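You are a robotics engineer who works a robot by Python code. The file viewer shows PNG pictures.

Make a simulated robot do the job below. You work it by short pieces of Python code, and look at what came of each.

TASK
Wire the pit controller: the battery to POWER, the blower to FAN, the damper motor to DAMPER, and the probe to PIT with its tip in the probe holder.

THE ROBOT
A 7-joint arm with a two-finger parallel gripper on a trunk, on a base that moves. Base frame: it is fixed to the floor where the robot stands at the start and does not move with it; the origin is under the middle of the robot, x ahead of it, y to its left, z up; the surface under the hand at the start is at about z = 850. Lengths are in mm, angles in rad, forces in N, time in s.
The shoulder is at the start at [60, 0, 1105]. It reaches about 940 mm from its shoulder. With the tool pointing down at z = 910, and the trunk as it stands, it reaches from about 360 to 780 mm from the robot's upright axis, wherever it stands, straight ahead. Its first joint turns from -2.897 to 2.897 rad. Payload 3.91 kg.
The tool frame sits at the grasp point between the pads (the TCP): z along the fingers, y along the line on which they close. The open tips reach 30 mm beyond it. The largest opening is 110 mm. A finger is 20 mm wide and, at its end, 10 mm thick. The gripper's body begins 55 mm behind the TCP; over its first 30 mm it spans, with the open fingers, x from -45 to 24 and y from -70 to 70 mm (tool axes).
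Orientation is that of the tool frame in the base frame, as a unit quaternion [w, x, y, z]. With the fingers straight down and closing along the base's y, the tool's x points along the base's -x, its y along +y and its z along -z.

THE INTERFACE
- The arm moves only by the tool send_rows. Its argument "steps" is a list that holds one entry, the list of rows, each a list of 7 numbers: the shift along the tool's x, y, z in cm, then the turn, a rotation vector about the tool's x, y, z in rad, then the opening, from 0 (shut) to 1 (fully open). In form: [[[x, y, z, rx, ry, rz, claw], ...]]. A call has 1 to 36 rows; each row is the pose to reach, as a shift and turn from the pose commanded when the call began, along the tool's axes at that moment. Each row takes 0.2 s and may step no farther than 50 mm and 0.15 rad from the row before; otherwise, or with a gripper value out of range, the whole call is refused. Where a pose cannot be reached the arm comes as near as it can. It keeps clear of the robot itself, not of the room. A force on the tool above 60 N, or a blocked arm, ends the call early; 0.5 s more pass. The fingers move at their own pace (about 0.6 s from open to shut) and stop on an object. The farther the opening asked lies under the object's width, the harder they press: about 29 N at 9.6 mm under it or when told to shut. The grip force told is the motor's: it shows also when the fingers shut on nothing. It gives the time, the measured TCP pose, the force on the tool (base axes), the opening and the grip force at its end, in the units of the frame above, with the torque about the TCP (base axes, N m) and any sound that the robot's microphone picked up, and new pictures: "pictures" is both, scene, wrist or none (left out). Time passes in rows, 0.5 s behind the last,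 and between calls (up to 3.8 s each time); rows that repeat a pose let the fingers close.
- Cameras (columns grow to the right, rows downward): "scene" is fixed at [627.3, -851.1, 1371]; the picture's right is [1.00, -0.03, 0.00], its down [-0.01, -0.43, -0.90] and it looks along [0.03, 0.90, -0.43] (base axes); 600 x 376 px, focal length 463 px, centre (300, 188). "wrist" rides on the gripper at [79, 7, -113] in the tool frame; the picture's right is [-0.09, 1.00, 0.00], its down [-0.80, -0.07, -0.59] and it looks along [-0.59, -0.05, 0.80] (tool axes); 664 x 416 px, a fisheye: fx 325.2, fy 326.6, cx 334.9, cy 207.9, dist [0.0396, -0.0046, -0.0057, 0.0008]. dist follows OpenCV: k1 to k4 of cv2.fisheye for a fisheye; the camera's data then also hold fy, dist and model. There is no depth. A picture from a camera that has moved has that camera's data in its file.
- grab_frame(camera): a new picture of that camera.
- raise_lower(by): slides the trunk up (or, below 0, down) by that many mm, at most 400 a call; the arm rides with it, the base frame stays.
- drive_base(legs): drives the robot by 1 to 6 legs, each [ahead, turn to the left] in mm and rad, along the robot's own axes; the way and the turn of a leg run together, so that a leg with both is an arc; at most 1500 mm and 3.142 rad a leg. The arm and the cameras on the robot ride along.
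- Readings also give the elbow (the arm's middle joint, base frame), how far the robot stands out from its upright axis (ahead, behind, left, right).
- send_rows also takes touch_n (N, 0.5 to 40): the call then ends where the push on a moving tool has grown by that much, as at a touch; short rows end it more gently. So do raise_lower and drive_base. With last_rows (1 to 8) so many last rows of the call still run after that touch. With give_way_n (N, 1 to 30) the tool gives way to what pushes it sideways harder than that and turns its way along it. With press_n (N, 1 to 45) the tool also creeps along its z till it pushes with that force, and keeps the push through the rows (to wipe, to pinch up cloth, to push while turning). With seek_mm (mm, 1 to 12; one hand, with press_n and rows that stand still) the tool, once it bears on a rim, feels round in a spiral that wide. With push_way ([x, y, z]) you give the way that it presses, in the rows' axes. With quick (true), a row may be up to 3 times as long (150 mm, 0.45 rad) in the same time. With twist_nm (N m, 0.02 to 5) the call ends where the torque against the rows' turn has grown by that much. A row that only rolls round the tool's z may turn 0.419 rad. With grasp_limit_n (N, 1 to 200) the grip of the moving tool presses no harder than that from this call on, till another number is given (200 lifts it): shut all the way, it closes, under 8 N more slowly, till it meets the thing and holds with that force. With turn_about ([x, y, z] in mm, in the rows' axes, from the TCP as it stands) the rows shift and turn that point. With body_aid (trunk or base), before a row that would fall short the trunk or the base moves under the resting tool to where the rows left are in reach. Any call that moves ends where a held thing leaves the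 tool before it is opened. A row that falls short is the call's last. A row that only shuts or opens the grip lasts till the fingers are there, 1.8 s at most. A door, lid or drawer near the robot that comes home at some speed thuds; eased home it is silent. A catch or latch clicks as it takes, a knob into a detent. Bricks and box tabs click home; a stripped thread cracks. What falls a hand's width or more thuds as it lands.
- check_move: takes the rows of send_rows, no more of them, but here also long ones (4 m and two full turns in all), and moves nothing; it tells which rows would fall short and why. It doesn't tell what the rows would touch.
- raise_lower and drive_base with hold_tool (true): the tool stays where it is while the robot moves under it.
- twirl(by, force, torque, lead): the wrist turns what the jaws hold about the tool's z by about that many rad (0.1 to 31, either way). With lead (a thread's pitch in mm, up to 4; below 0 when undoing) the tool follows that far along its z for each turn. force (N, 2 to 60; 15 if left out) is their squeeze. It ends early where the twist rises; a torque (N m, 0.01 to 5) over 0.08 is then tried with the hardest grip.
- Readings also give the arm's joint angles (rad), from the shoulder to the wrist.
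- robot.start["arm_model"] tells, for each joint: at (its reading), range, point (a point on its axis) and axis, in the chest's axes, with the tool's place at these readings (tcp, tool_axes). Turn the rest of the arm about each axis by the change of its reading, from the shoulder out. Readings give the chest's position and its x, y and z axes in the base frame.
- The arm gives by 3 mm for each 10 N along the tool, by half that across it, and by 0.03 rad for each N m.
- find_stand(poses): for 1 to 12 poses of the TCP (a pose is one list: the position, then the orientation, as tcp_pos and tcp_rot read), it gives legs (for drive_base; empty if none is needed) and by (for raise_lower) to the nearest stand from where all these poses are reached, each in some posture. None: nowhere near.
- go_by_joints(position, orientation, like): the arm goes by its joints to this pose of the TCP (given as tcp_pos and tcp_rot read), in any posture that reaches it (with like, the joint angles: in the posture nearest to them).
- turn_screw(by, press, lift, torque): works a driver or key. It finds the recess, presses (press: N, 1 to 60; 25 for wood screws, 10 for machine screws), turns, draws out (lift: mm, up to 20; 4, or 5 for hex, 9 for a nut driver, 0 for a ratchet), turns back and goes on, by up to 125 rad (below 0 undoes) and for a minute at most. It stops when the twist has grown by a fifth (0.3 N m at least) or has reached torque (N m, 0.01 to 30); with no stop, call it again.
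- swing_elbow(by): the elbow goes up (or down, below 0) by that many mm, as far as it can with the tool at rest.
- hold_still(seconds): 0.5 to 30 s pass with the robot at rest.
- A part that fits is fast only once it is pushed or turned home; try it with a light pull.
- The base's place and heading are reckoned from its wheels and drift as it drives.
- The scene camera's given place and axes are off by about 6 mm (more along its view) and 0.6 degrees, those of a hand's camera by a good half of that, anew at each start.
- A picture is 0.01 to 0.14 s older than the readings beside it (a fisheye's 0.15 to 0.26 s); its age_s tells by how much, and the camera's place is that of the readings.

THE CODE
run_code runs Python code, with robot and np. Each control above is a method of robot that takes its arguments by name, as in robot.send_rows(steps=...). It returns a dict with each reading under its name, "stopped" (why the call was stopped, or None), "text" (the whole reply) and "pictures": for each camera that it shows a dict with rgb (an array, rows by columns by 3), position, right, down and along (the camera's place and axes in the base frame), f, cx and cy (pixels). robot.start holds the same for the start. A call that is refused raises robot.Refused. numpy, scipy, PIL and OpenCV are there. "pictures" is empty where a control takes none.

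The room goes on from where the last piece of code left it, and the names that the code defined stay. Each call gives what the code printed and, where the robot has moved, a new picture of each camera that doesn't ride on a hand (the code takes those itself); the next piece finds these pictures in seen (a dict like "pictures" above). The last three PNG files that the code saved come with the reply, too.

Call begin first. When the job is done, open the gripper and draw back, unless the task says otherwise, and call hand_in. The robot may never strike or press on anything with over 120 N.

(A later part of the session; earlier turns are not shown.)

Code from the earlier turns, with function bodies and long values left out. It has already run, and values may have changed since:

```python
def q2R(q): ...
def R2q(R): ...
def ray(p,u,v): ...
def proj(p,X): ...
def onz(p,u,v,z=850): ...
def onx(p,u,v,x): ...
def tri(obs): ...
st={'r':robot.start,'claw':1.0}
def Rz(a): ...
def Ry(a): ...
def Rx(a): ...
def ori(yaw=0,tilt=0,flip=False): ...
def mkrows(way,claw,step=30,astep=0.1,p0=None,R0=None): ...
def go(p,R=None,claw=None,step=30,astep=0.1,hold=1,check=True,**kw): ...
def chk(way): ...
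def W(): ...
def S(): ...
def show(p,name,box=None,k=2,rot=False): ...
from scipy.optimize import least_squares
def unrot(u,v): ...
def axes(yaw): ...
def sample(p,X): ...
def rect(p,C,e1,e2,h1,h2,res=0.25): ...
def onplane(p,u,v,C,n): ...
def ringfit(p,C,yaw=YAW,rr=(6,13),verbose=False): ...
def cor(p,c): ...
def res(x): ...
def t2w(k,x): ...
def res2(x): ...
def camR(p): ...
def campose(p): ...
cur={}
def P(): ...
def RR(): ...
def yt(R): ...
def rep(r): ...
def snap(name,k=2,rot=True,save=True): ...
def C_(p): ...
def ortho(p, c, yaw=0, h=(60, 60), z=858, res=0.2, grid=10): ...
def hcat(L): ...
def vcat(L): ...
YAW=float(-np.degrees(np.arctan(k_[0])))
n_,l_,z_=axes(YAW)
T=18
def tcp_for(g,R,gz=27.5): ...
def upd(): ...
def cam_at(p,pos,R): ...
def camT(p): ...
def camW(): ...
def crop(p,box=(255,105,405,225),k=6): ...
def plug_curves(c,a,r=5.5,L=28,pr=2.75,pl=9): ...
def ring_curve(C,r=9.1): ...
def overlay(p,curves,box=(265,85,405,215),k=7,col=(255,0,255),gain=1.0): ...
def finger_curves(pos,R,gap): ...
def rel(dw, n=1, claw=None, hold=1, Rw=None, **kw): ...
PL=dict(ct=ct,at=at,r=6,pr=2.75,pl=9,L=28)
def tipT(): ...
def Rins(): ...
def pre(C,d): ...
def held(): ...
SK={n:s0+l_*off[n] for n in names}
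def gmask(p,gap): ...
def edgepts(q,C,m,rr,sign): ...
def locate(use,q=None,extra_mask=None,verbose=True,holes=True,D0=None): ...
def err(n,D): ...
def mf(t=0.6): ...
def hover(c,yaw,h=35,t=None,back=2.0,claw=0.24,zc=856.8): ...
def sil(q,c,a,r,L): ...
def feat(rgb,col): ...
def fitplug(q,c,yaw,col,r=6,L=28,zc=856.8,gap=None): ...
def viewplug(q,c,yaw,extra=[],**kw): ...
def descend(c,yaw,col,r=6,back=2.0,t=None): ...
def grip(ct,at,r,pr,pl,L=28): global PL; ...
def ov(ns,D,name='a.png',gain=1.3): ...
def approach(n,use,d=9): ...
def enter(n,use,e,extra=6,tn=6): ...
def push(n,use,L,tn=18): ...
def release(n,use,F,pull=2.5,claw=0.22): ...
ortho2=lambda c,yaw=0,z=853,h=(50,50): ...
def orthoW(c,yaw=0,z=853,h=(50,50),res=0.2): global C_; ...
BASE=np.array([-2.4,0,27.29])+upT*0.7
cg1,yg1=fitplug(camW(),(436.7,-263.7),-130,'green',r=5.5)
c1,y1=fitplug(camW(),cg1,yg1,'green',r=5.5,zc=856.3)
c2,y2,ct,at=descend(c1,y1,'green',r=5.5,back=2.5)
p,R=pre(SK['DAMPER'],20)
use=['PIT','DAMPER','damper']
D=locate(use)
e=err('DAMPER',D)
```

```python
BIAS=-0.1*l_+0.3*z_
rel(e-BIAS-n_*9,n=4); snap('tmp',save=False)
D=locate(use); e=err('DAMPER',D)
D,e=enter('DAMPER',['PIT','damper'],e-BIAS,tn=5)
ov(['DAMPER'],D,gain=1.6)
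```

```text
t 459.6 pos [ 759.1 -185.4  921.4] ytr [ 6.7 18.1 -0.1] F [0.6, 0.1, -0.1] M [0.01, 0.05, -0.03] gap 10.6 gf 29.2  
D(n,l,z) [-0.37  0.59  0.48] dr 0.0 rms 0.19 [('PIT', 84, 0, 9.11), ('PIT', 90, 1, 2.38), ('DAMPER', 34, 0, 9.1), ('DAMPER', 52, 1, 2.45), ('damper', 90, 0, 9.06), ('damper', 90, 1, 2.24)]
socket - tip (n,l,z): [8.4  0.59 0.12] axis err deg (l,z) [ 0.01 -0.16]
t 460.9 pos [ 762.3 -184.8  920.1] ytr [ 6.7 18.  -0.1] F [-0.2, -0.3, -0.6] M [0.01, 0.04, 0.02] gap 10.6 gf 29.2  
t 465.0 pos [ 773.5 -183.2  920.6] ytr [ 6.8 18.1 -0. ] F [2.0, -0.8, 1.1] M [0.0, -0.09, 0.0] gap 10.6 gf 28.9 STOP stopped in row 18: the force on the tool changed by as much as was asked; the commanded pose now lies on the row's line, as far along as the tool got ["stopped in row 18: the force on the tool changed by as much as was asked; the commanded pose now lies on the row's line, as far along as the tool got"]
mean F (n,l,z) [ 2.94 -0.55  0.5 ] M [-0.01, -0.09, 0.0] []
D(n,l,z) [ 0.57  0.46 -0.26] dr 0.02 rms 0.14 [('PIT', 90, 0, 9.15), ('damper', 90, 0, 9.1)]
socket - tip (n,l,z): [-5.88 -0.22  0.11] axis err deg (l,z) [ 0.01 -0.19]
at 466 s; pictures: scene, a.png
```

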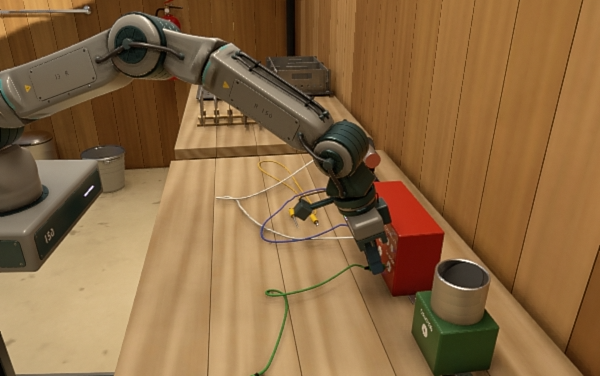

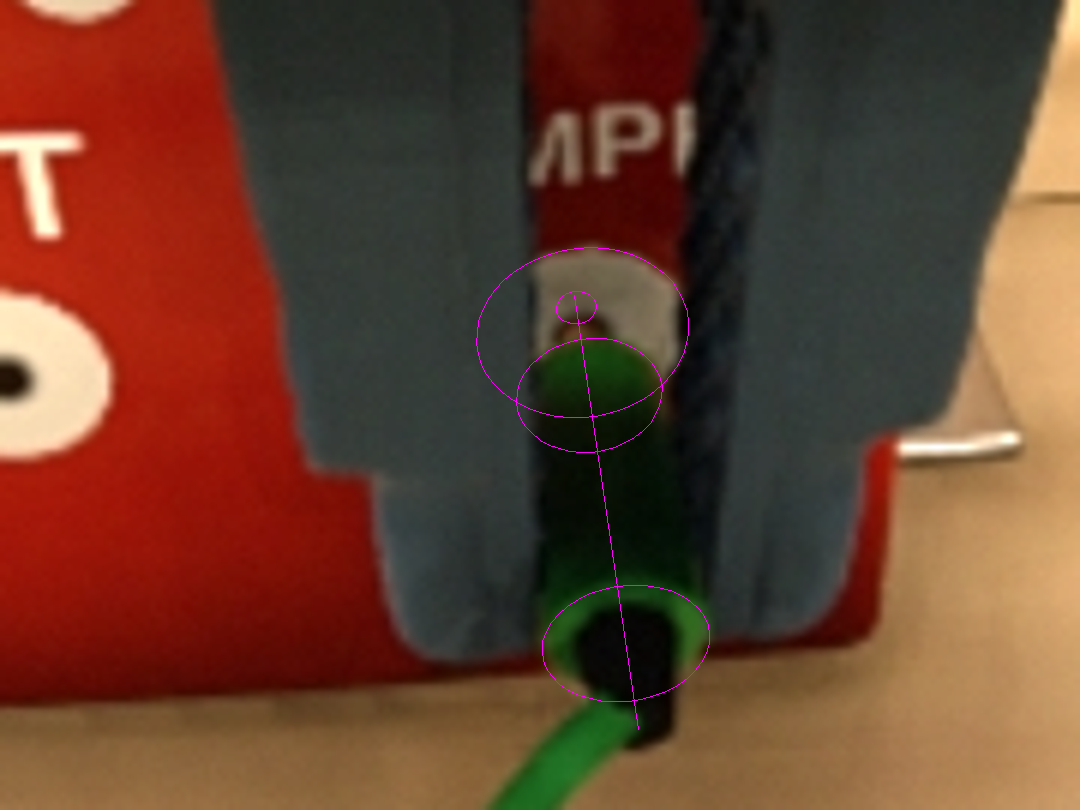

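```python
F,D,e=push('DAMPER',['PIT','damper'],16.5)
ov(['DAMPER'],D,gain=1.6)
```

```text
t 471.7 pos [ 781.2 -181.5  921.6] ytr [ 6.7 17.6 -0.4] F [-4.1, -0.3, 2.3] M [0.03, 0.01, 0.02] gap 10.6 gf 29.1 STOP stopped in row 28: the force on the tool changed by as much as was asked; the commanded pose now lies on the row's line, as far along as the tool got ['heard: snap', "stopped in row 28: the force on the tool changed by as much as was asked; the commanded pose now lies on the row's line, as far along as the tool got"]
mean F (n,l,z) [-4.11  0.37  1.19] M [0.01, 0.1, 0.01] []
D(n,l,z) [ 0.12 -0.02  0.36] dr 0.0 rms 0.14 [('PIT', 90, 0, 9.1), ('damper', 90, 0, 9.11)]
socket - tip (n,l,z): [-13.76  -0.22   0.18] axis err deg (l,z) [-0.06 -0.41]
at 472 s; pictures: scene, a.png
```

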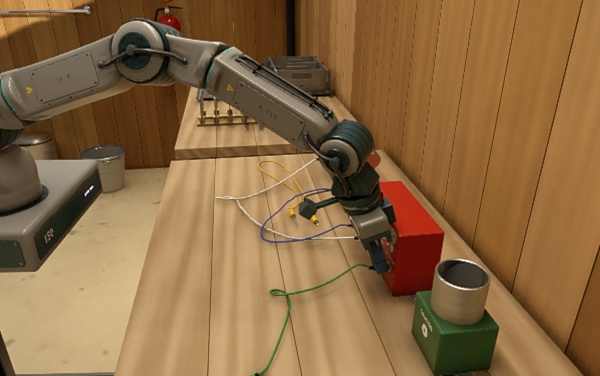

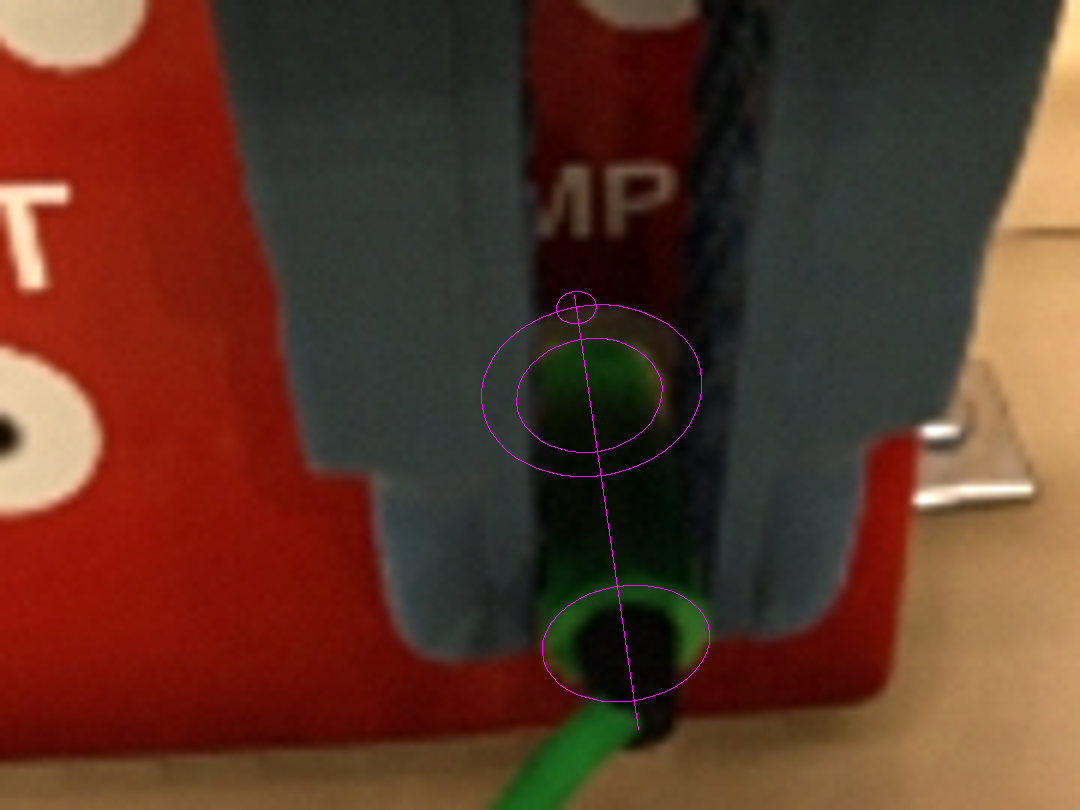

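```python
release('DAMPER',['PIT','damper'],F); snap('o6')
go((620,-330,1000),ori(-20,5),claw=0.8)
go((570,-390,950),ori(-40,0)); snap('g4')
```

```text
t 473.6 pos [ 780.5 -181.6  920.9] ytr [ 6.7 18.2 -0.5] F [0.0, -0.3, 2.5] M [0.0, -0.05, 0.01] gap 10.6 gf 28.8  
mean F (n,l,z) [-0.35 -0.21  2.46] M [-0.01, -0.04, 0.02] []
t 474.9 pos [ 780.8 -182.1  920.5] ytr [ 6.6 18.3 -0.5] F [2.4, 0.9, 0.2] M [-0.01, -0.08, -0.02] gap 10.6 gf 29.3  
mean F (n,l,z) [ 3.08 -1.13  1.09] M [-0.01, -0.13, -0.01] []
D(n,l,z) [ 0.06  0.35 -0.06] dr 0.0 rms 0.13 [('PIT', 90, 0, 9.1), ('damper', 90, 0, 9.09)]
socket - tip (n,l,z): [-13.86  -0.25   0.17] axis err deg (l,z) [-0.19  0.05]
t 476.1 pos [ 781.  -182.1  921. ] ytr [ 6.6 18.2 -0.5] F [1.1, 0.4, 1.3] M [0.01, 0.01, -0.01] gap 10.6 gf 29.1  
t 477.2 pos [ 781.2 -182.1  920.8] ytr [ 6.7 18.1 -0.5] F [0.3, -0.4, -0.1] M [0.02, -0.02, -0.02] gap 24.5 gf 0.1  ['mean force: [0.07, 0.22, 0.15]']
t 478.6 pos [ 767.9 -184.3  955.1] ytr [ 6.6 18.2 -0.5] F [0.2, 1.3, -0.2] M [0.04, 0.0, 0.01] gap 24.5 gf 0.1  
t 479.7 pos [ 739.2 -187.3  975.5] ytr [ 6.7 24.7  0. ] F [-0.2, -0.2, -0.7] M [-0.01, -0.01, -0.04] gap 24.5 gf 0.1  
t 482.1 pos [ 621.3 -331.5  999.1] ytr [-19.9   5.    0.3] F [0.1, 0.2, 0.6] M [0.03, -0.01, -0.01] gap 88.2 gf 0.1  
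t 483.2 pos [ 568.9 -390.6  949.5] ytr [-40.3  -0.    0.1] F [0.0, 0.5, 0.7] M [0.04, 0.02, 0.0] gap 88.2 gf 0.2
at 484 s; pictures: scene, o6.png, g4.png
```

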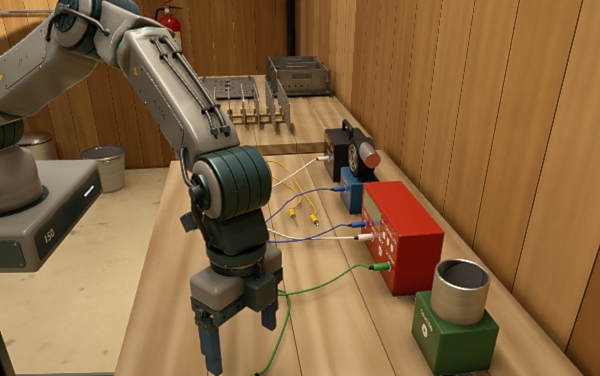

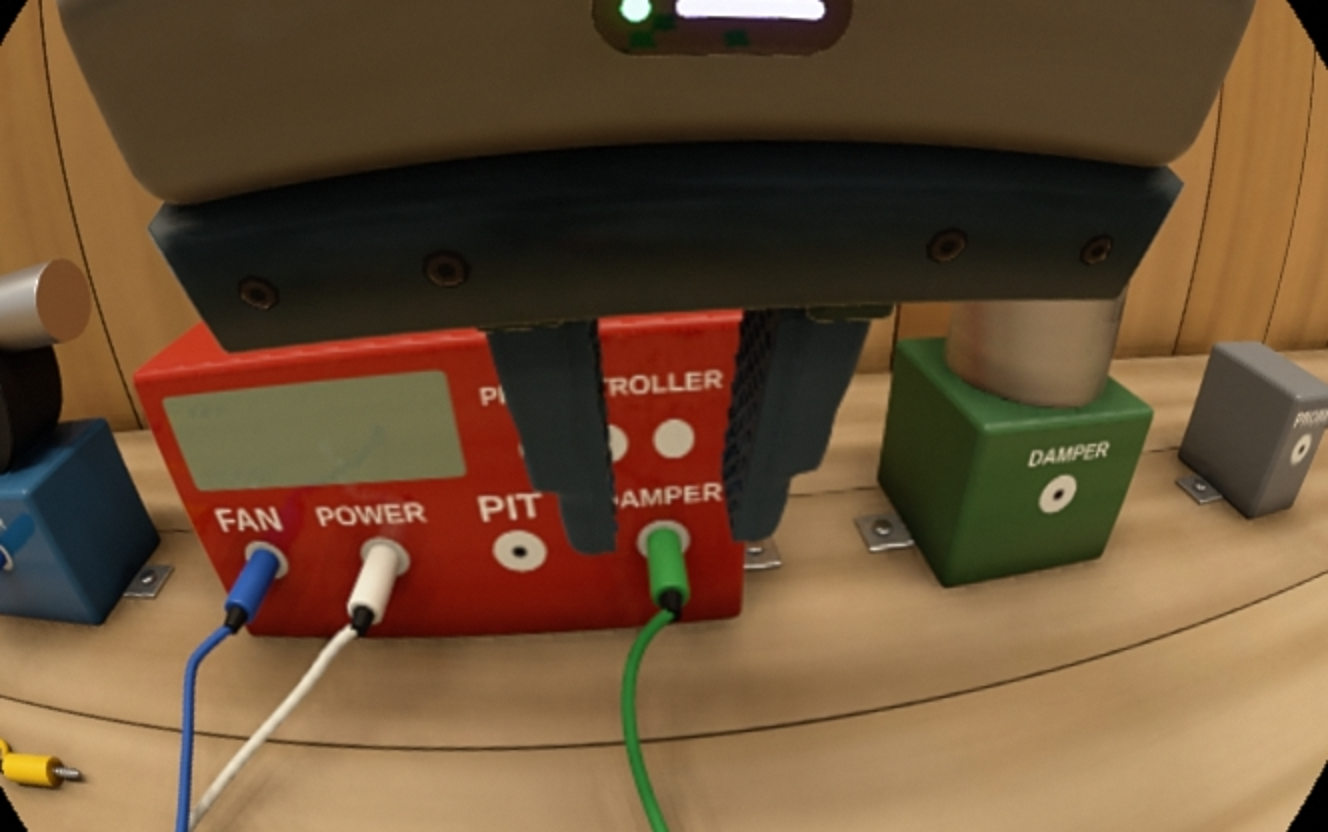

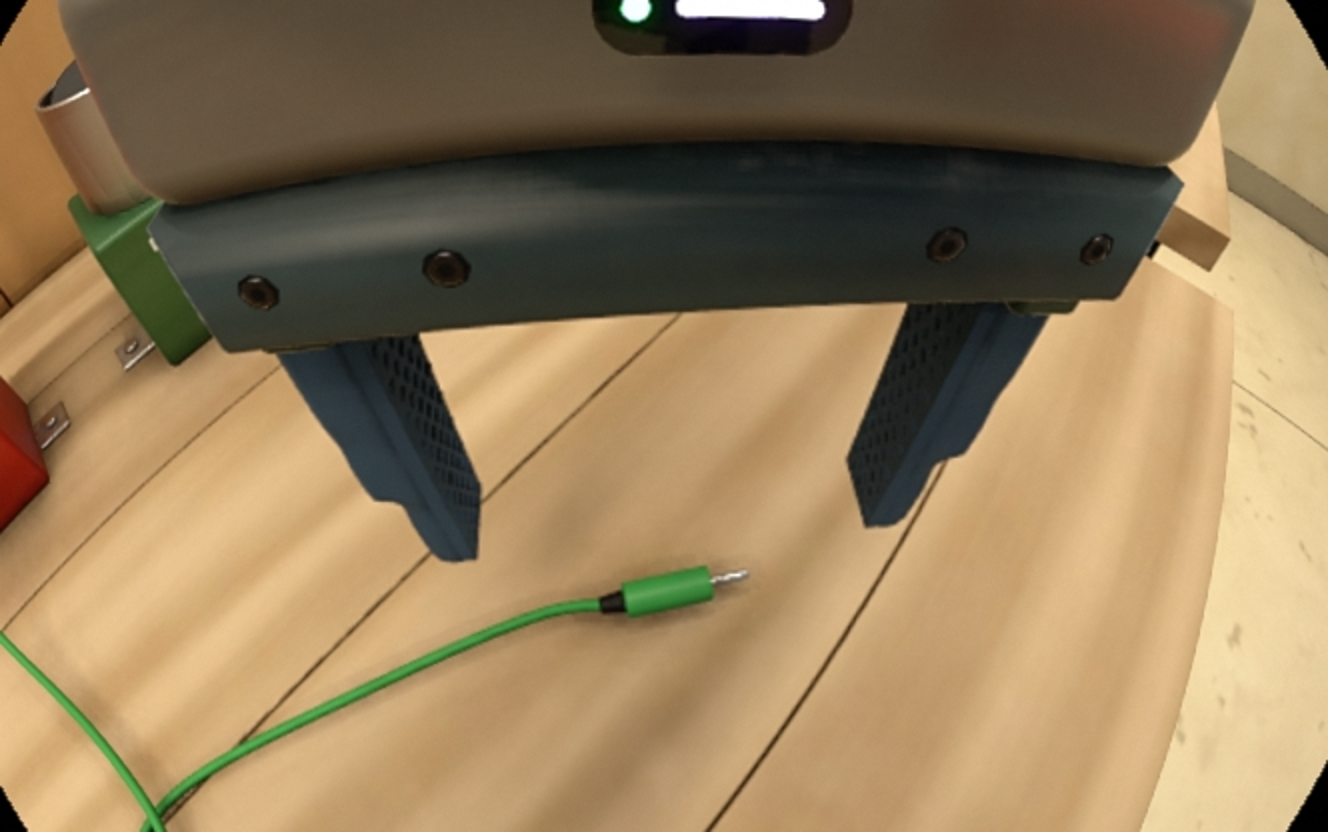

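```python
cg,yg=fitplug(camW(),onz(camW(),*unrot(668,592),856.8),-123,'green'); print(cg,yg)
go((400,-380,1150),ori(-100,10),claw=1.0)
go((250,-420,1200),ori(-165,25)); snap('f1')
print(st['r']['text'])
```

```text
[ 572.89 -393.51  856.8 ] -121.97450477291996
t 486.4 pos [ 399.3 -379.7 1150.7] ytr [-99.9  10.1   0. ] F [0.0, 0.3, -0.1] M [0.0, -0.05, 0.03] gap 110.0 gf 0.0  
t 489.5 pos [ 251.4 -420.5 1199.8] ytr [-164.9   24.8   -0.1] F [-0.3, 0.2, -0.3] M [0.01, 0.0, -0.02] gap 110.0 gf 0.0  
t: 490.0
tcp_pos: [252.0, -420.3, 1200.4]
tcp_rot: [0.027, 0.968, 0.129, -0.213]
force: [-0.1, -0.5, 0.1]
mean force: [-0.02, 0.11, -0.03]
moment: [0.02, -0.02, -0.04]
finger_gap: 110.0
grasp_force: 0.0
joint angles: [0.038, 0.705, -1.47, 1.614, 0.274, 1.377, 1.381]
elbow: [306.8, -47.2, 1392.6]
trunk travel left (down, up): [-550.0, 60.0]
robot x, y, heading: [3.6, 3.7, 0.003]
stands out: [400.0, 250.0, 258.0, 491.0]
chest position: [0.9, -0.6, 1104.8]
chest axes: [[1.0, 0.0, -0.0001], [0.0, 1.0, 0.0001], [0.0001, -0.0001, 1.0]]
at 490 s; pictures: scene, f1.png
```

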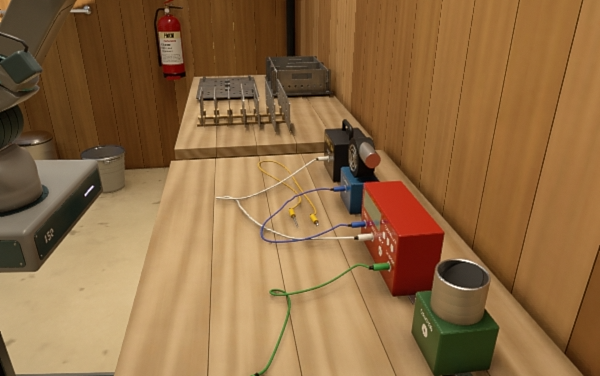

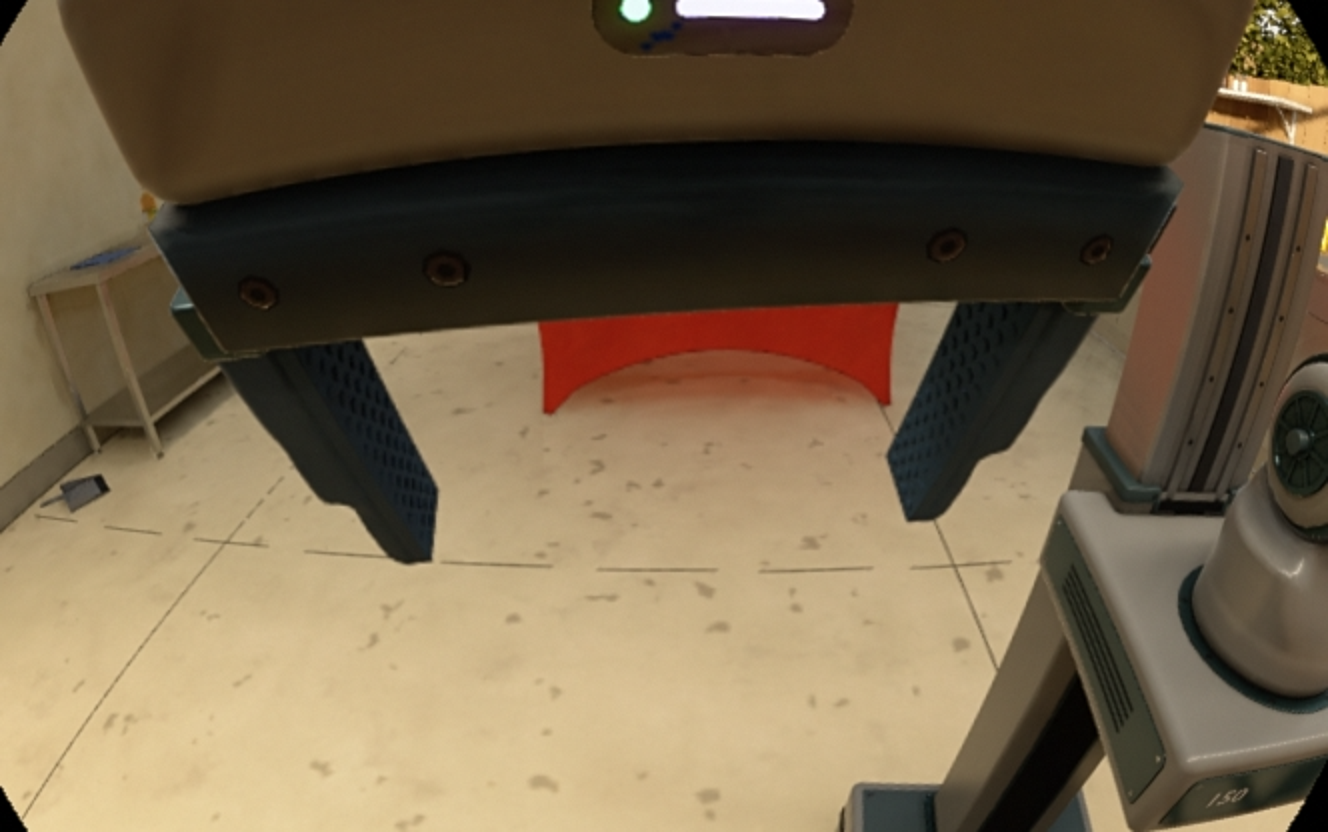

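```python
go((400,-250,1200),ori(-80,5))
go((420,0,1200),ori(0,0))
r=robot.drive_base(legs=[[-80,0],[0,-1.456],[302,0],[0,1.571]]); rep(r); print(r['robot x, y, heading'],r['stands out'])
```

```text
t 493.8 pos [ 399.8 -249.8 1200. ] ytr [-80.3   5.3  -0.1] F [-0.1, 1.0, 0.3] M [-0.02, 0.01, -0.01] gap 110.0 gf 0.1  
t 497.5 pos [ 420.6   -0.2 1199.8] ytr [ 0.5 -0.2  0.3] F [-0.5, 1.2, 0.6] M [0.01, -0.03, 0.06] gap 110.0 gf 0.0  
t 507.5 pos [ 372.9 -254.4 1199.8] ytr [ 7.  -0.2  0.2] F [0.1, -0.4, 0.6] M [-0.02, 0.06, 0.04] gap 110.0 gf 0.1  
[-47.2, -300.1, 0.117] [466.0, 250.0, 258.0, 258.0]
at 507 s; pictures: scene
```

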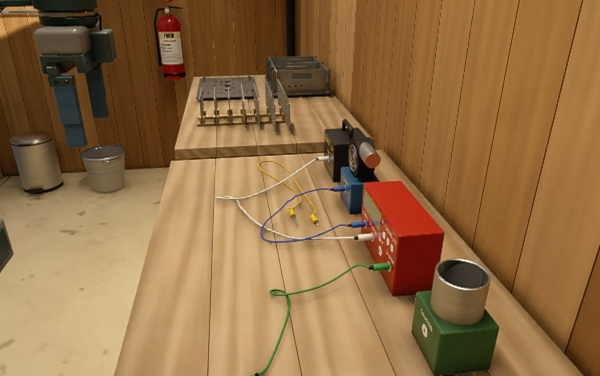

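```python
r=robot.drive_base(legs=[[85,0]]); rep(r); print(r['robot x, y, heading'])
go((620,-300,1050),ori(YAW,25))
go((720,-340,980),ori(YAW,35)); snap('r1')
q=camW(); overlay(q,[ring_curve(SK[n]) for n in ['PIT','damper','holder']],box=(0,60,664,260),k=2).save('a.png')
```

```text
t 508.8 pos [ 457.5 -243.6 1199.1] ytr [ 7.  -0.3  0.1] F [-0.5, 0.7, -0.5] M [0.01, 0.01, 0.0] gap 110.0 gf 0.2  
[40.2, -292.2, 0.12]
t 511.1 pos [ 619.8 -300.1 1052.7] ytr [ 6.9 25.1  0.2] F [-0.1, -0.7, 0.2] M [0.01, 0.02, -0.01] gap 110.0 gf 0.1  
t 512.7 pos [ 719.1 -340.9  978. ] ytr [ 6.7 35.  -0.4] F [-0.6, -0.8, -0.2] M [0.05, 0.04, 0.02] gap 110.0 gf 0.1
at 513 s; pictures: scene, r1.png, a.png
```

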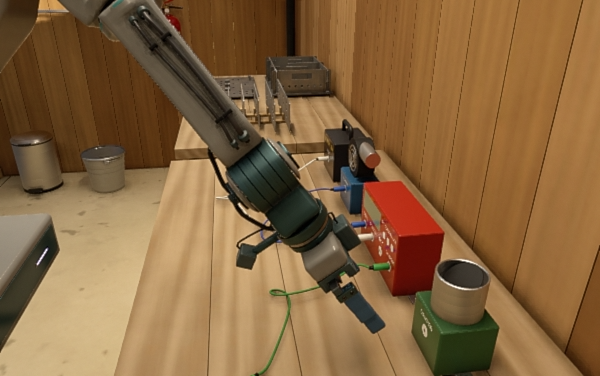

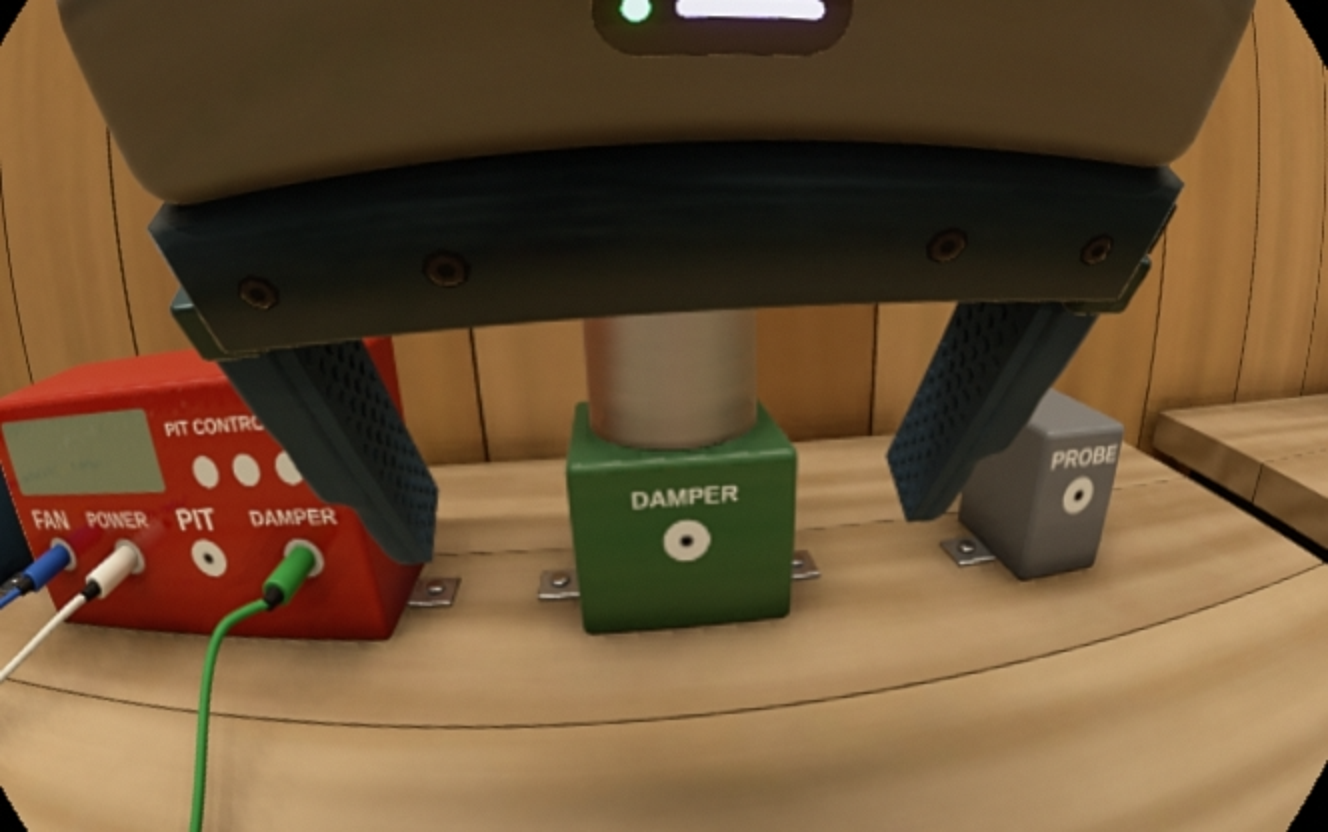

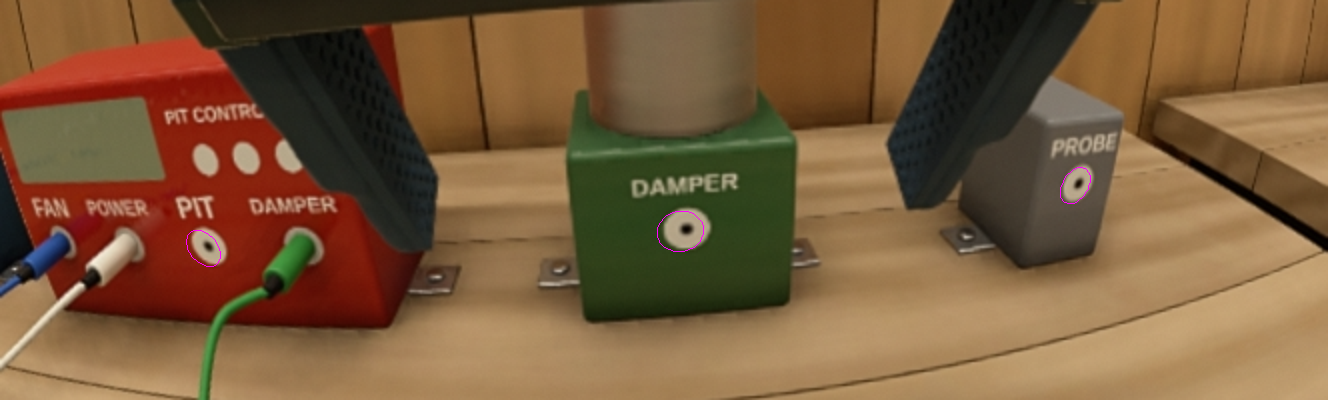

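```python
go((640,-340,1040),ori(YAW,30))
r=robot.drive_base(legs=[[38,0]]); rep(r); print(r['robot x, y, heading'])
SK0={k:v.copy() for k,v in SK.items()}
ob2=[]
for nm,(p,R) in dict(r2=((740,-345,970),ori(YAW,35)),r3=((740,-470,970),ori(YAW,35)),r4=((720,-170,980),ori(YAW,30))).items():
    go(p,R); snap(nm,save=False); q=camW(); m=gmask(q,110)
    for n in ['PIT','damper','holder']:
        uv=proj(q,SK[n]).astype(int)
        if 15<uv[0]<650 and 15<uv[1]<240 and m[uv[1]-12:uv[1]+12,uv[0]-12:uv[0]+12].sum()==0:
            o=ringfit(q,SK[n]-l_*2)
            if o and o[2]>55: ob2.append((n,q,proj(q,o[0]))); print(nm,n,o[0]-SK[n],np.round(o[1:],2))
piv=SK0['damper']
def tf(x,X): return Rz(x[3])@(X-piv)+piv+x[:3]
f=least_squares(lambda x:np.concatenate([proj(q,tf(x,SK0[n]))-uv for n,q,uv in ob2]),np.zeros(4)); print(f.x,f.fun)
```

```text
t 514.6 pos [ 639.7 -339.5 1039.4] ytr [ 6.8 30.2  0.3] F [0.0, 0.3, -0.7] M [0.0, 0.0, 0.02] gap 110.0 gf 0.0  
t 515.7 pos [ 679.  -335.2 1039.1] ytr [ 6.7 30.2  0.3] F [0.4, 1.3, 0.6] M [-0.03, 0.03, 0.03] gap 110.0 gf 0.1  
[76.2, -287.1, 0.115]
t 517.1 pos [ 739.5 -345.7  970.6] ytr [ 6.8 34.7 -0. ] F [0.0, 0.8, -0.7] M [0.0, -0.04, -0.02] gap 110.0 gf 0.0  
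r2 PIT [ 0.53 -4.62  2.13] [ 9.09 72.    0.17]
r2 damper [ 0.27 -2.31  1.96] [ 8.97 72.    0.12]
r2 holder [ 0.02 -0.05  1.84] [ 8.97 71.    0.15]
t 519.1 pos [ 739.8 -469.9  969.7] ytr [ 6.8 35.1 -0. ] F [-0.9, 0.0, -0.9] M [0.0, 0.01, -0.01] gap 110.0 gf 0.0  
r3 holder [ 0.16 -1.32  1.09] [ 8.94 72.    0.14]
t 522.4 pos [ 721.  -170.2  980.3] ytr [ 6.7 30.3  0.2] F [-0.6, 0.6, 1.0] M [-0.06, 0.02, -0.04] gap 110.0 gf 0.1  
r4 PIT [ 0.25 -2.14  1.74] [ 9.04 72.    0.17]
r4 damper [ 0.03 -0.17  1.38] [ 9.01 71.    0.15]
[ 2.44 -1.88  0.34 -0.05] [ 0.03 -0.41  0.45 -0.45 -0.03 -0.32 -0.16  0.4  -0.27  0.31 -0.01  0.47]
at 523 s; pictures: scene
```

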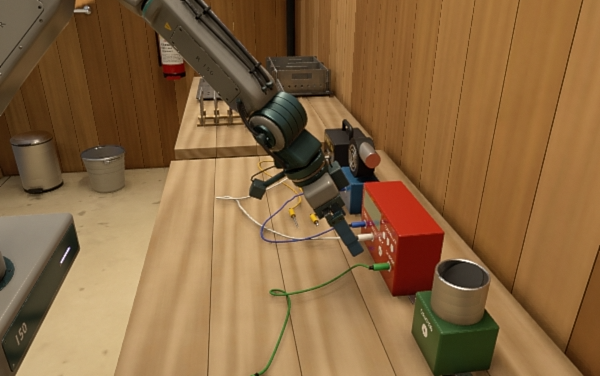

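```python
xs=f.x.copy(); xs[2]=0
SK={k:tf(xs,v) for k,v in SK0.items()}; YAW+=xs[3]; n_,l_,z_=axes(YAW)
R=ori(YAW,T)
for n in ['PIT','damper','holder']: print(n,end=' '); chk([(tcp_for(SK[n]-n_*8,R),R)])
for c in [(691,59),(644,90)]:
    p,R=hover(c,-76,h=-2); print(c,end=' '); chk([((640,0,1000),ori(-40,10)),(p,R)])
cg=tf(xs,cg)
go((640,-300,1020),ori(-40,10),claw=0.23)
p,R=hover(cg,yg,back=3,h=70); go(p,R,astep=0.08)
p,R=hover(cg,yg,back=3); go(p,R); snap('tmp',save=False)
c1,y1=fitplug(camW(),cg,yg,'green'); print(c1,y1)
c2,y2,ct,at=descend(c1,y1,'green',back=3)
if abs(ct[1])<3 and abs(at[1])<0.06 and -5.5<ct[0]<0: grip(ct,at,6,1.75,14)
```

```text
PIT every row is in reach
damper every row is in reach
holder every row is in reach
(691, 59) every row is in reach
(644, 90) every row is in reach
t 525.0 pos [ 639.  -298.4 1020.7] ytr [-39.9   9.6  -0.2] F [0.4, -0.5, -0.2] M [-0.03, 0.02, 0.0] gap 25.0 gf 0.1  
t 529.1 pos [ 581.  -387.6  953.6] ytr [-122.1   18.1    0.1] F [-0.2, -0.2, 0.5] M [-0.02, 0.0, 0.02] gap 25.0 gf 0.1  
t 530.0 pos [ 581.5 -384.2  916.5] ytr [-122.    18.1    0.1] F [0.9, 1.0, -0.8] M [0.0, -0.01, 0.01] gap 25.0 gf 0.0  
[ 573.67 -394.39  856.8 ] -122.83991311437316
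t 531.5 pos [ 580.4 -386.   888.7] ytr [-122.6   17.9    0. ] F [0.7, -0.9, -0.6] M [-0.02, -0.02, 0.0] gap 25.0 gf 0.0  
t 535.0 pos [ 580.8 -385.1  882.4] ytr [-122.5   18.     0.1] F [-0.7, -0.3, 0.1] M [-0.04, -0.06, 0.02] gap 25.0 gf 0.0 STOP stopped in row 15: the force on the tool changed by as much as was asked; the commanded pose now lies on the row's line, as far along as the tool got ["stopped in row 15: the force on the tool changed by as much as was asked; the commanded pose now lies on the row's line, as far along as the tool got"]
low 850.8 plug [ 573.88 -395.54  857.4 ] -122.9301735777824 in tool [-4.19 -0.29 27.67] [-0.95 -0.01  0.31]
t 535.8 pos [ 580.8 -385.1  882.4] ytr [-122.5   18.     0.1] F [0.4, -0.3, 1.2] M [0.01, -0.02, 0.01] gap 25.0 gf 0.1  
t 537.2 pos [ 580.8 -385.   882.4] ytr [-122.5   18.     0.1] F [0.0, 0.1, 0.4] M [-0.02, 0.0, -0.02] gap 10.6 gf 28.5  ['mean force: [-0.39, 0.05, 0.31]']
t 539.1 pos [ 580.  -384.3  923.2] ytr [-122.5   18.     0.1] F [0.6, 0.2, -0.8] M [0.0, 0.02, -0.02] gap 10.6 gf 29.2
at 540 s; pictures: scene, a.png
```

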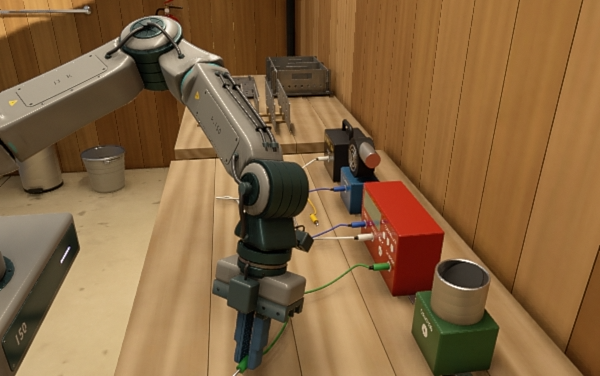

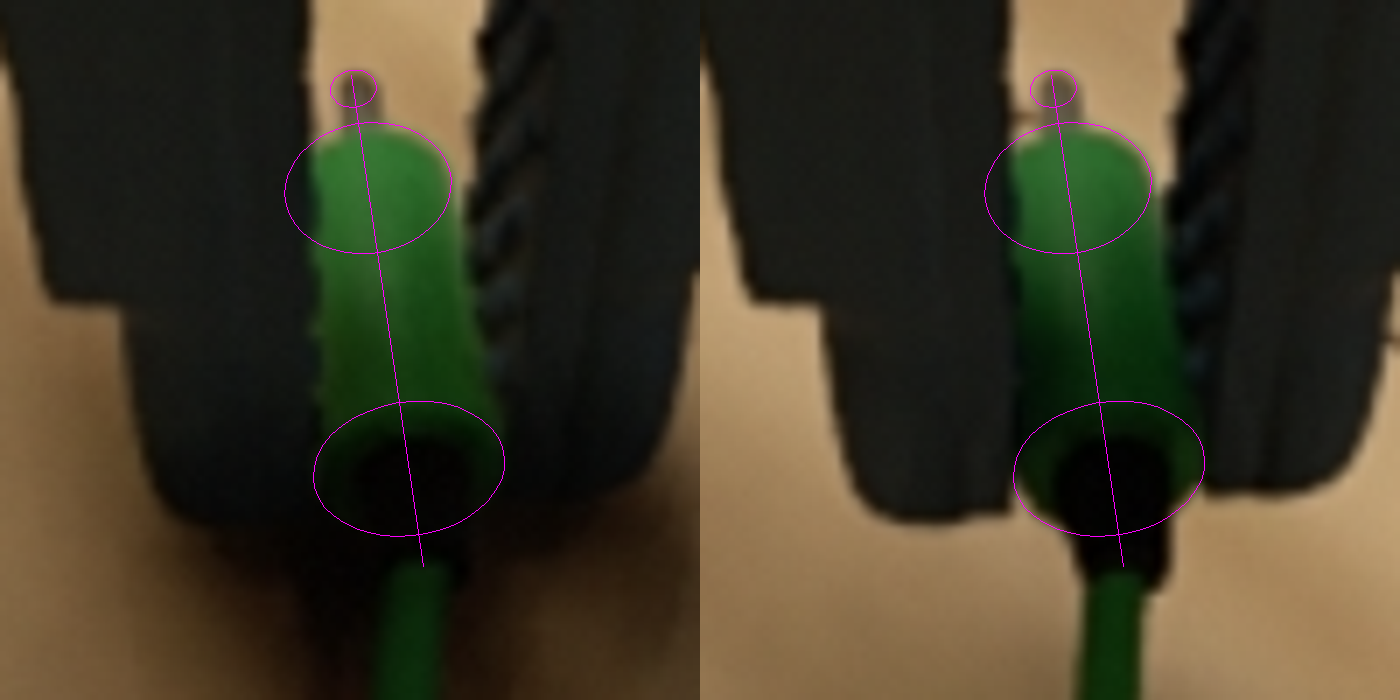

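```python
PL['ct']=BASE+PL['at']*0.4
go((560,-370,1060),ori(-70,T),step=12,astep=0.06)
go((570,-380,1080),ori(YAW,T),step=12,astep=0.06)
p,R=pre(SK['damper'],80); go(p+[0,0,30],R,step=12)
p,R=pre(SK['damper'],20); go(p,R,step=10); snap('i7')
use=['PIT','damper','holder']
D=locate(use); e=err('damper',D)
ov(['damper'],D)
```

```text
t 543.2 pos [ 561.2 -370.3 1059.1] ytr [-70.3  17.9   0.1] F [0.0, -0.5, 0.3] M [-0.01, -0.02, 0.0] gap 10.6 gf 29.5  
t 548.8 pos [ 570.4 -380.4 1080.4] ytr [ 6.9 17.9 -0.4] F [-0.2, -0.1, -0.7] M [0.04, -0.01, 0.0] gap 10.6 gf 29.2  
t 552.7 pos [ 705.6 -354.7  950.7] ytr [ 6.8 17.9  0.1] F [0.5, 0.4, 0.5] M [0.0, -0.05, 0.0] gap 10.6 gf 28.8  
t 554.5 pos [ 766.8 -346.7  920.5] ytr [ 6.4 17.8  0.1] F [0.1, -0.5, 0.1] M [0.02, -0.01, 0.01] gap 10.6 gf 28.9  
D(n,l,z) [-0.55  0.59 -0.14] dr 0.01 rms 0.24 [('PIT', 90, 0, 9.19), ('PIT', 90, 1, 2.21), ('damper', 46, 0, 9.19), ('damper', 48, 1, 2.41), ('holder', 90, 0, 9.01), ('holder', 90, 1, 2.39)]
socket - tip (n,l,z): [19.21 -0.1   0.2 ] axis err deg (l,z) [-0.32 -0.13]
at 555 s; pictures: scene, i7.png, a.png
```

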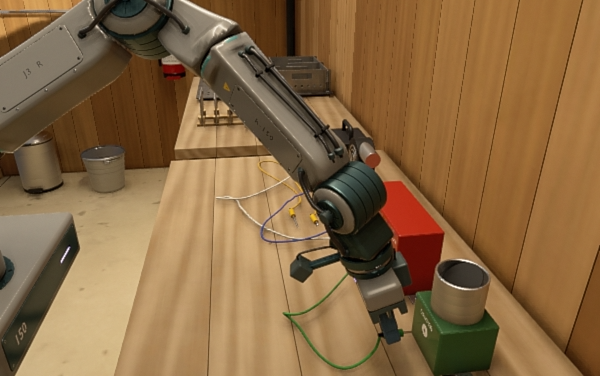

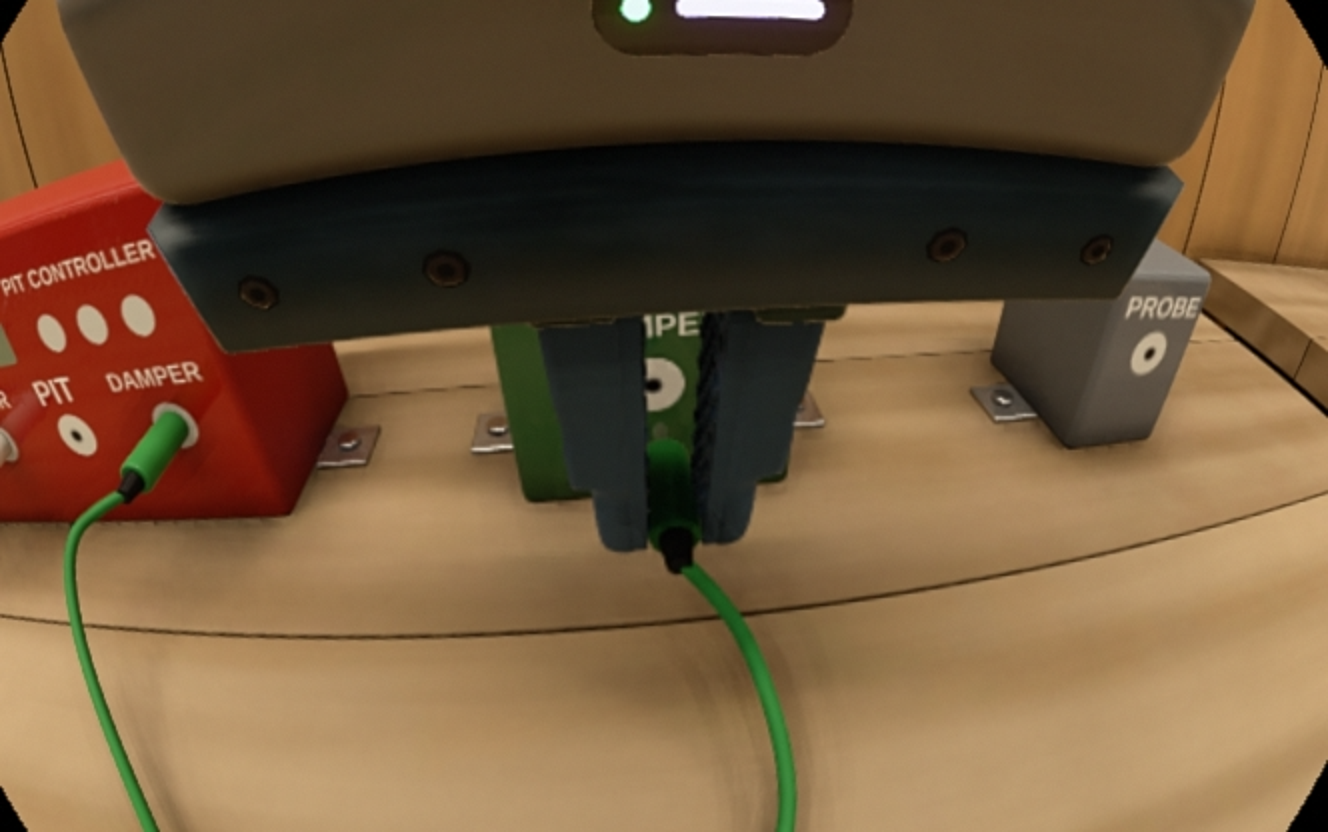

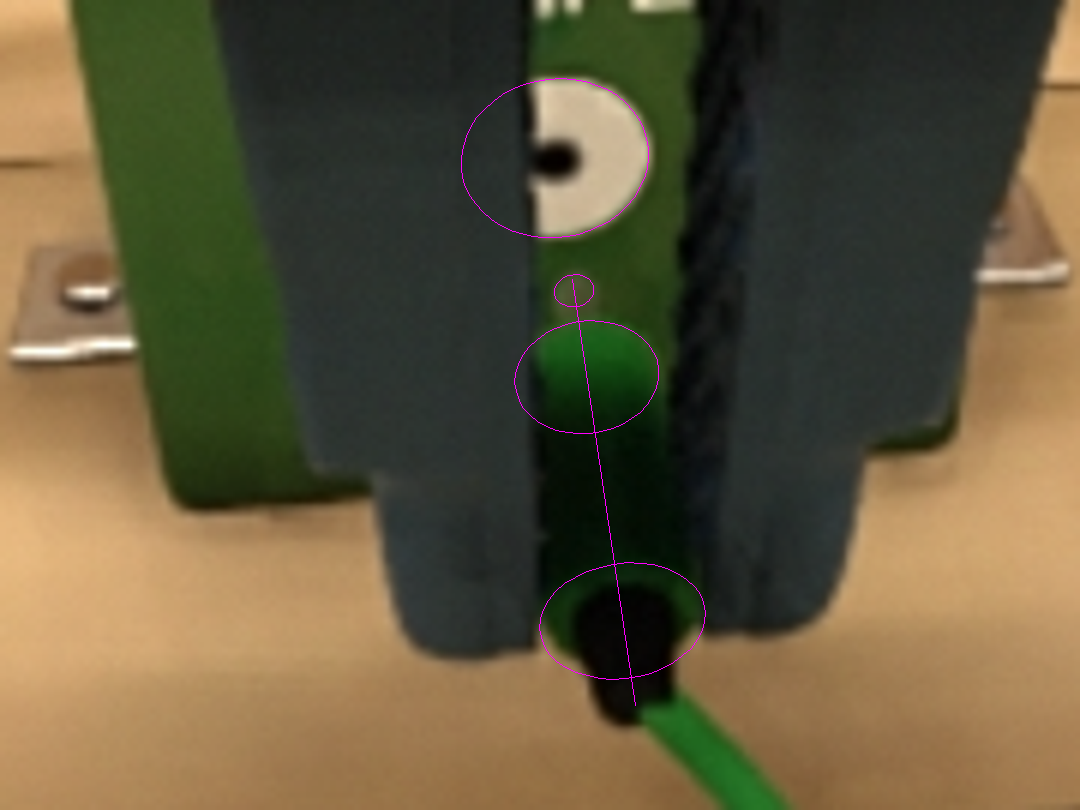

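```python
rel(e-BIAS-n_*9,n=4); snap('tmp',save=False)
D=locate(['damper','holder']); e=err('damper',D)
D,e=enter('damper',['holder'],e-BIAS,tn=5)
if e@n_<-3.5:
    F,D,e=push('damper',['holder'],e@n_+14+8)
ov(['damper'],D,gain=1.6)
```

```text
t 556.0 pos [ 777.6 -345.2  920.1] ytr [ 6.4 17.9  0.1] F [0.3, -0.4, 0.0] M [0.01, 0.01, -0.04] gap 10.6 gf 28.3  
D(n,l,z) [-0.09  0.52  0.07] dr 0.0 rms 0.34 [('damper', 38, 0, 9.08), ('damper', 58, 1, 2.39), ('holder', 90, 0, 9.18), ('holder', 90, 1, 2.53)]
socket - tip (n,l,z): [ 8.73 -0.39  0.89] axis err deg (l,z) [-0.31 -0.09]
t 557.2 pos [ 781.1 -345.5  921.5] ytr [ 6.4 17.9  0.1] F [0.3, -0.1, 0.0] M [-0.01, 0.02, 0.0] gap 10.6 gf 28.9  
t 561.2 pos [ 792.  -343.6  921.3] ytr [ 6.4 17.9  0.1] F [0.2, 0.0, 0.3] M [0.01, 0.01, 0.01] gap 10.6 gf 28.5 STOP stopped in row 18: the force on the tool changed by as much as was asked; the commanded pose now lies on the row's line, as far along as the tool got ["stopped in row 18: the force on the tool changed by as much as was asked; the commanded pose now lies on the row's line, as far along as the tool got"]
mean F (n,l,z) [-0.06  0.53 -0.65] M [0.02, 0.04, 0.04] []
D(n,l,z) [1.1  0.11 0.1 ] dr -0.0 rms 0.16 [('holder', 90, 0, 9.09)]
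socket - tip (n,l,z): [-4.9  -0.43 -0.33] axis err deg (l,z) [-0.12 -0.3 ]
t 568.4 pos [ 800.6 -343.1  921.4] ytr [ 6.6 16.9  0.2] F [-3.5, 0.6, 0.3] M [0.01, 0.11, 0.05] gap 10.6 gf 29.1 STOP stopped in row 29: the force on the tool changed by as much as was asked; the commanded pose now lies on the row's line, as far along as the tool got ['heard: snap', "stopped in row 29: the force on the tool changed by as much as was asked; the commanded pose now lies on the row's line, as far along as the tool got"]
mean F (n,l,z) [-3.91  1.21 -0.62] M [0.03, 0.19, 0.06] []
D(n,l,z) [-0.09 -0.08 -0.05] dr -0.0 rms 0.16 [('holder', 90, 0, 9.09)]
socket - tip (n,l,z): [-13.94   0.03  -0.1 ] axis err deg (l,z) [-0.03 -0.52]
at 569 s; pictures: scene, a.png
```

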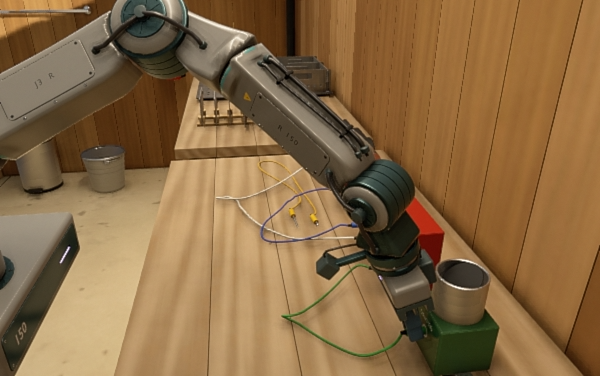

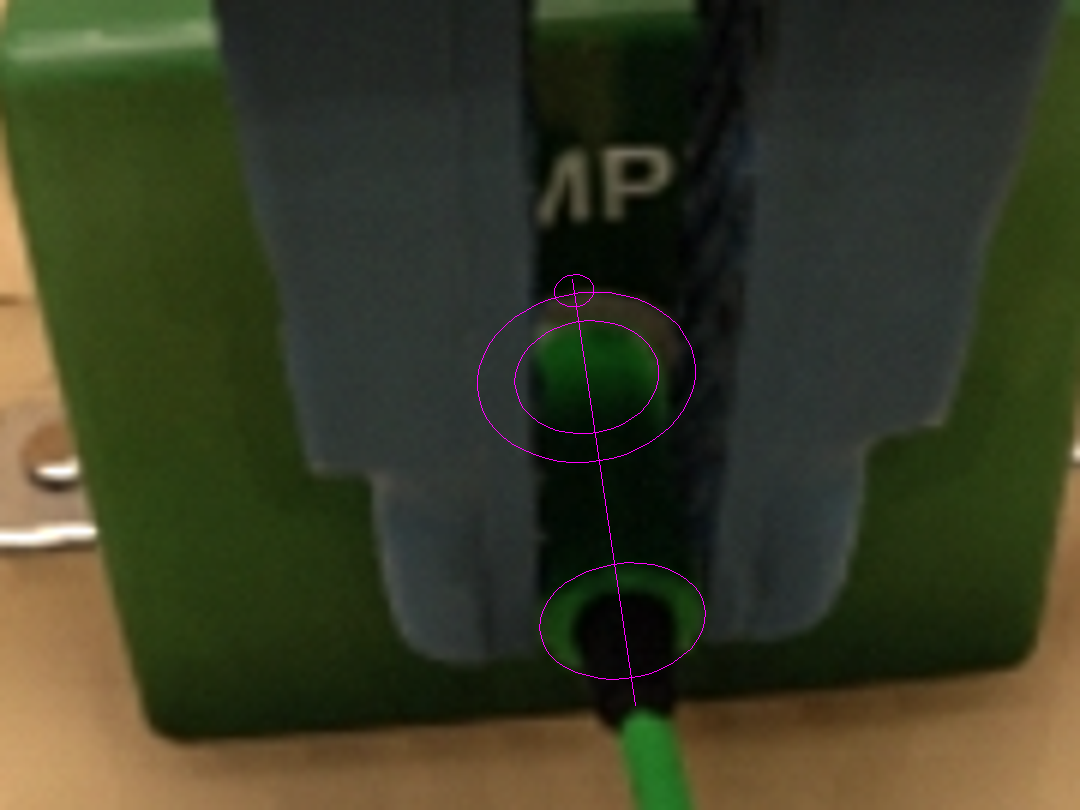

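```python
release('damper',['holder'],F); snap('o7')
go((660,-150,1030),ori(YAW,10),claw=1.0)
go((675,70,975),ori(YAW,0)); snap('y1')
cy2,yy2=fitplug(camW(),(691,59),-76,'yellow'); cy1,yy1=fitplug(camW(),(644,90),-76,'yellow'); print(cy2,yy2,cy1,yy1)
orthoW((665,70),z=856.8,h=(90,70)).save('a.png')
```

```text
t 570.2 pos [ 800.3 -343.9  921.3] ytr [ 6.6 17.8  0.1] F [-1.9, 1.1, -0.3] M [0.0, 0.08, 0.04] gap 10.6 gf 29.1  
mean F (n,l,z) [-0.96  0.45 -0.27] M [0.01, 0.03, -0.01] []
t 571.5 pos [ 800.1 -343.2  920.8] ytr [ 6.5 18.   0.1] F [2.2, 0.1, 0.4] M [0.01, -0.04, -0.03] gap 10.6 gf 28.7  
mean F (n,l,z) [ 2.44 -0.45  0.14] M [-0.01, -0.08, -0.03] []
D(n,l,z) [ 0.08  0.17 -0.26] dr -0.0 rms 0.15 [('holder', 90, 0, 9.1)]
socket - tip (n,l,z): [-14.05  -0.17  -0.31] axis err deg (l,z) [-0.19  0.09]
t 572.6 pos [ 800.2 -343.2  920.8] ytr [ 6.6 18.   0.1] F [-0.1, 0.0, 0.7] M [0.01, -0.06, -0.02] gap 10.6 gf 28.3  
t 573.8 pos [ 800.3 -343.   920.7] ytr [ 6.6 18.   0.1] F [-0.2, -0.1, 0.1] M [0.0, 0.02, -0.02] gap 24.6 gf 0.1  ['mean force: [0.13, 0.16, 0.15]']
t 575.5 pos [ 787.2 -344.1  955.1] ytr [ 6.5 18.  -0.1] F [0.4, -0.3, -1.0] M [0.0, 0.04, 0.0] gap 24.6 gf 0.1  
t 576.4 pos [ 758.4 -348.2  975.1] ytr [ 6.5 24.8  0. ] F [-0.1, -0.8, 0.6] M [0.0, 0.02, 0.0] gap 24.6 gf 0.1  
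t 578.9 pos [ 659.6 -151.8 1030.8] ytr [ 6.9 10.4  0. ] F [-0.2, 0.0, 0.5] M [0.0, 0.01, 0.0] gap 109.7 gf 0.1  
t 581.1 pos [674.6  71.1 975.5] ytr [6.6 0.  0.1] F [0.3, -0.9, 0.0] M [0.0, 0.04, -0.02] gap 109.7 gf 0.0  
[692.35  60.46 856.8 ] -75.20702027868367 [643.17  89.97 856.8 ] -80.03634662883144
at 582 s; pictures: scene, o7.png, y1.png, a.png
```

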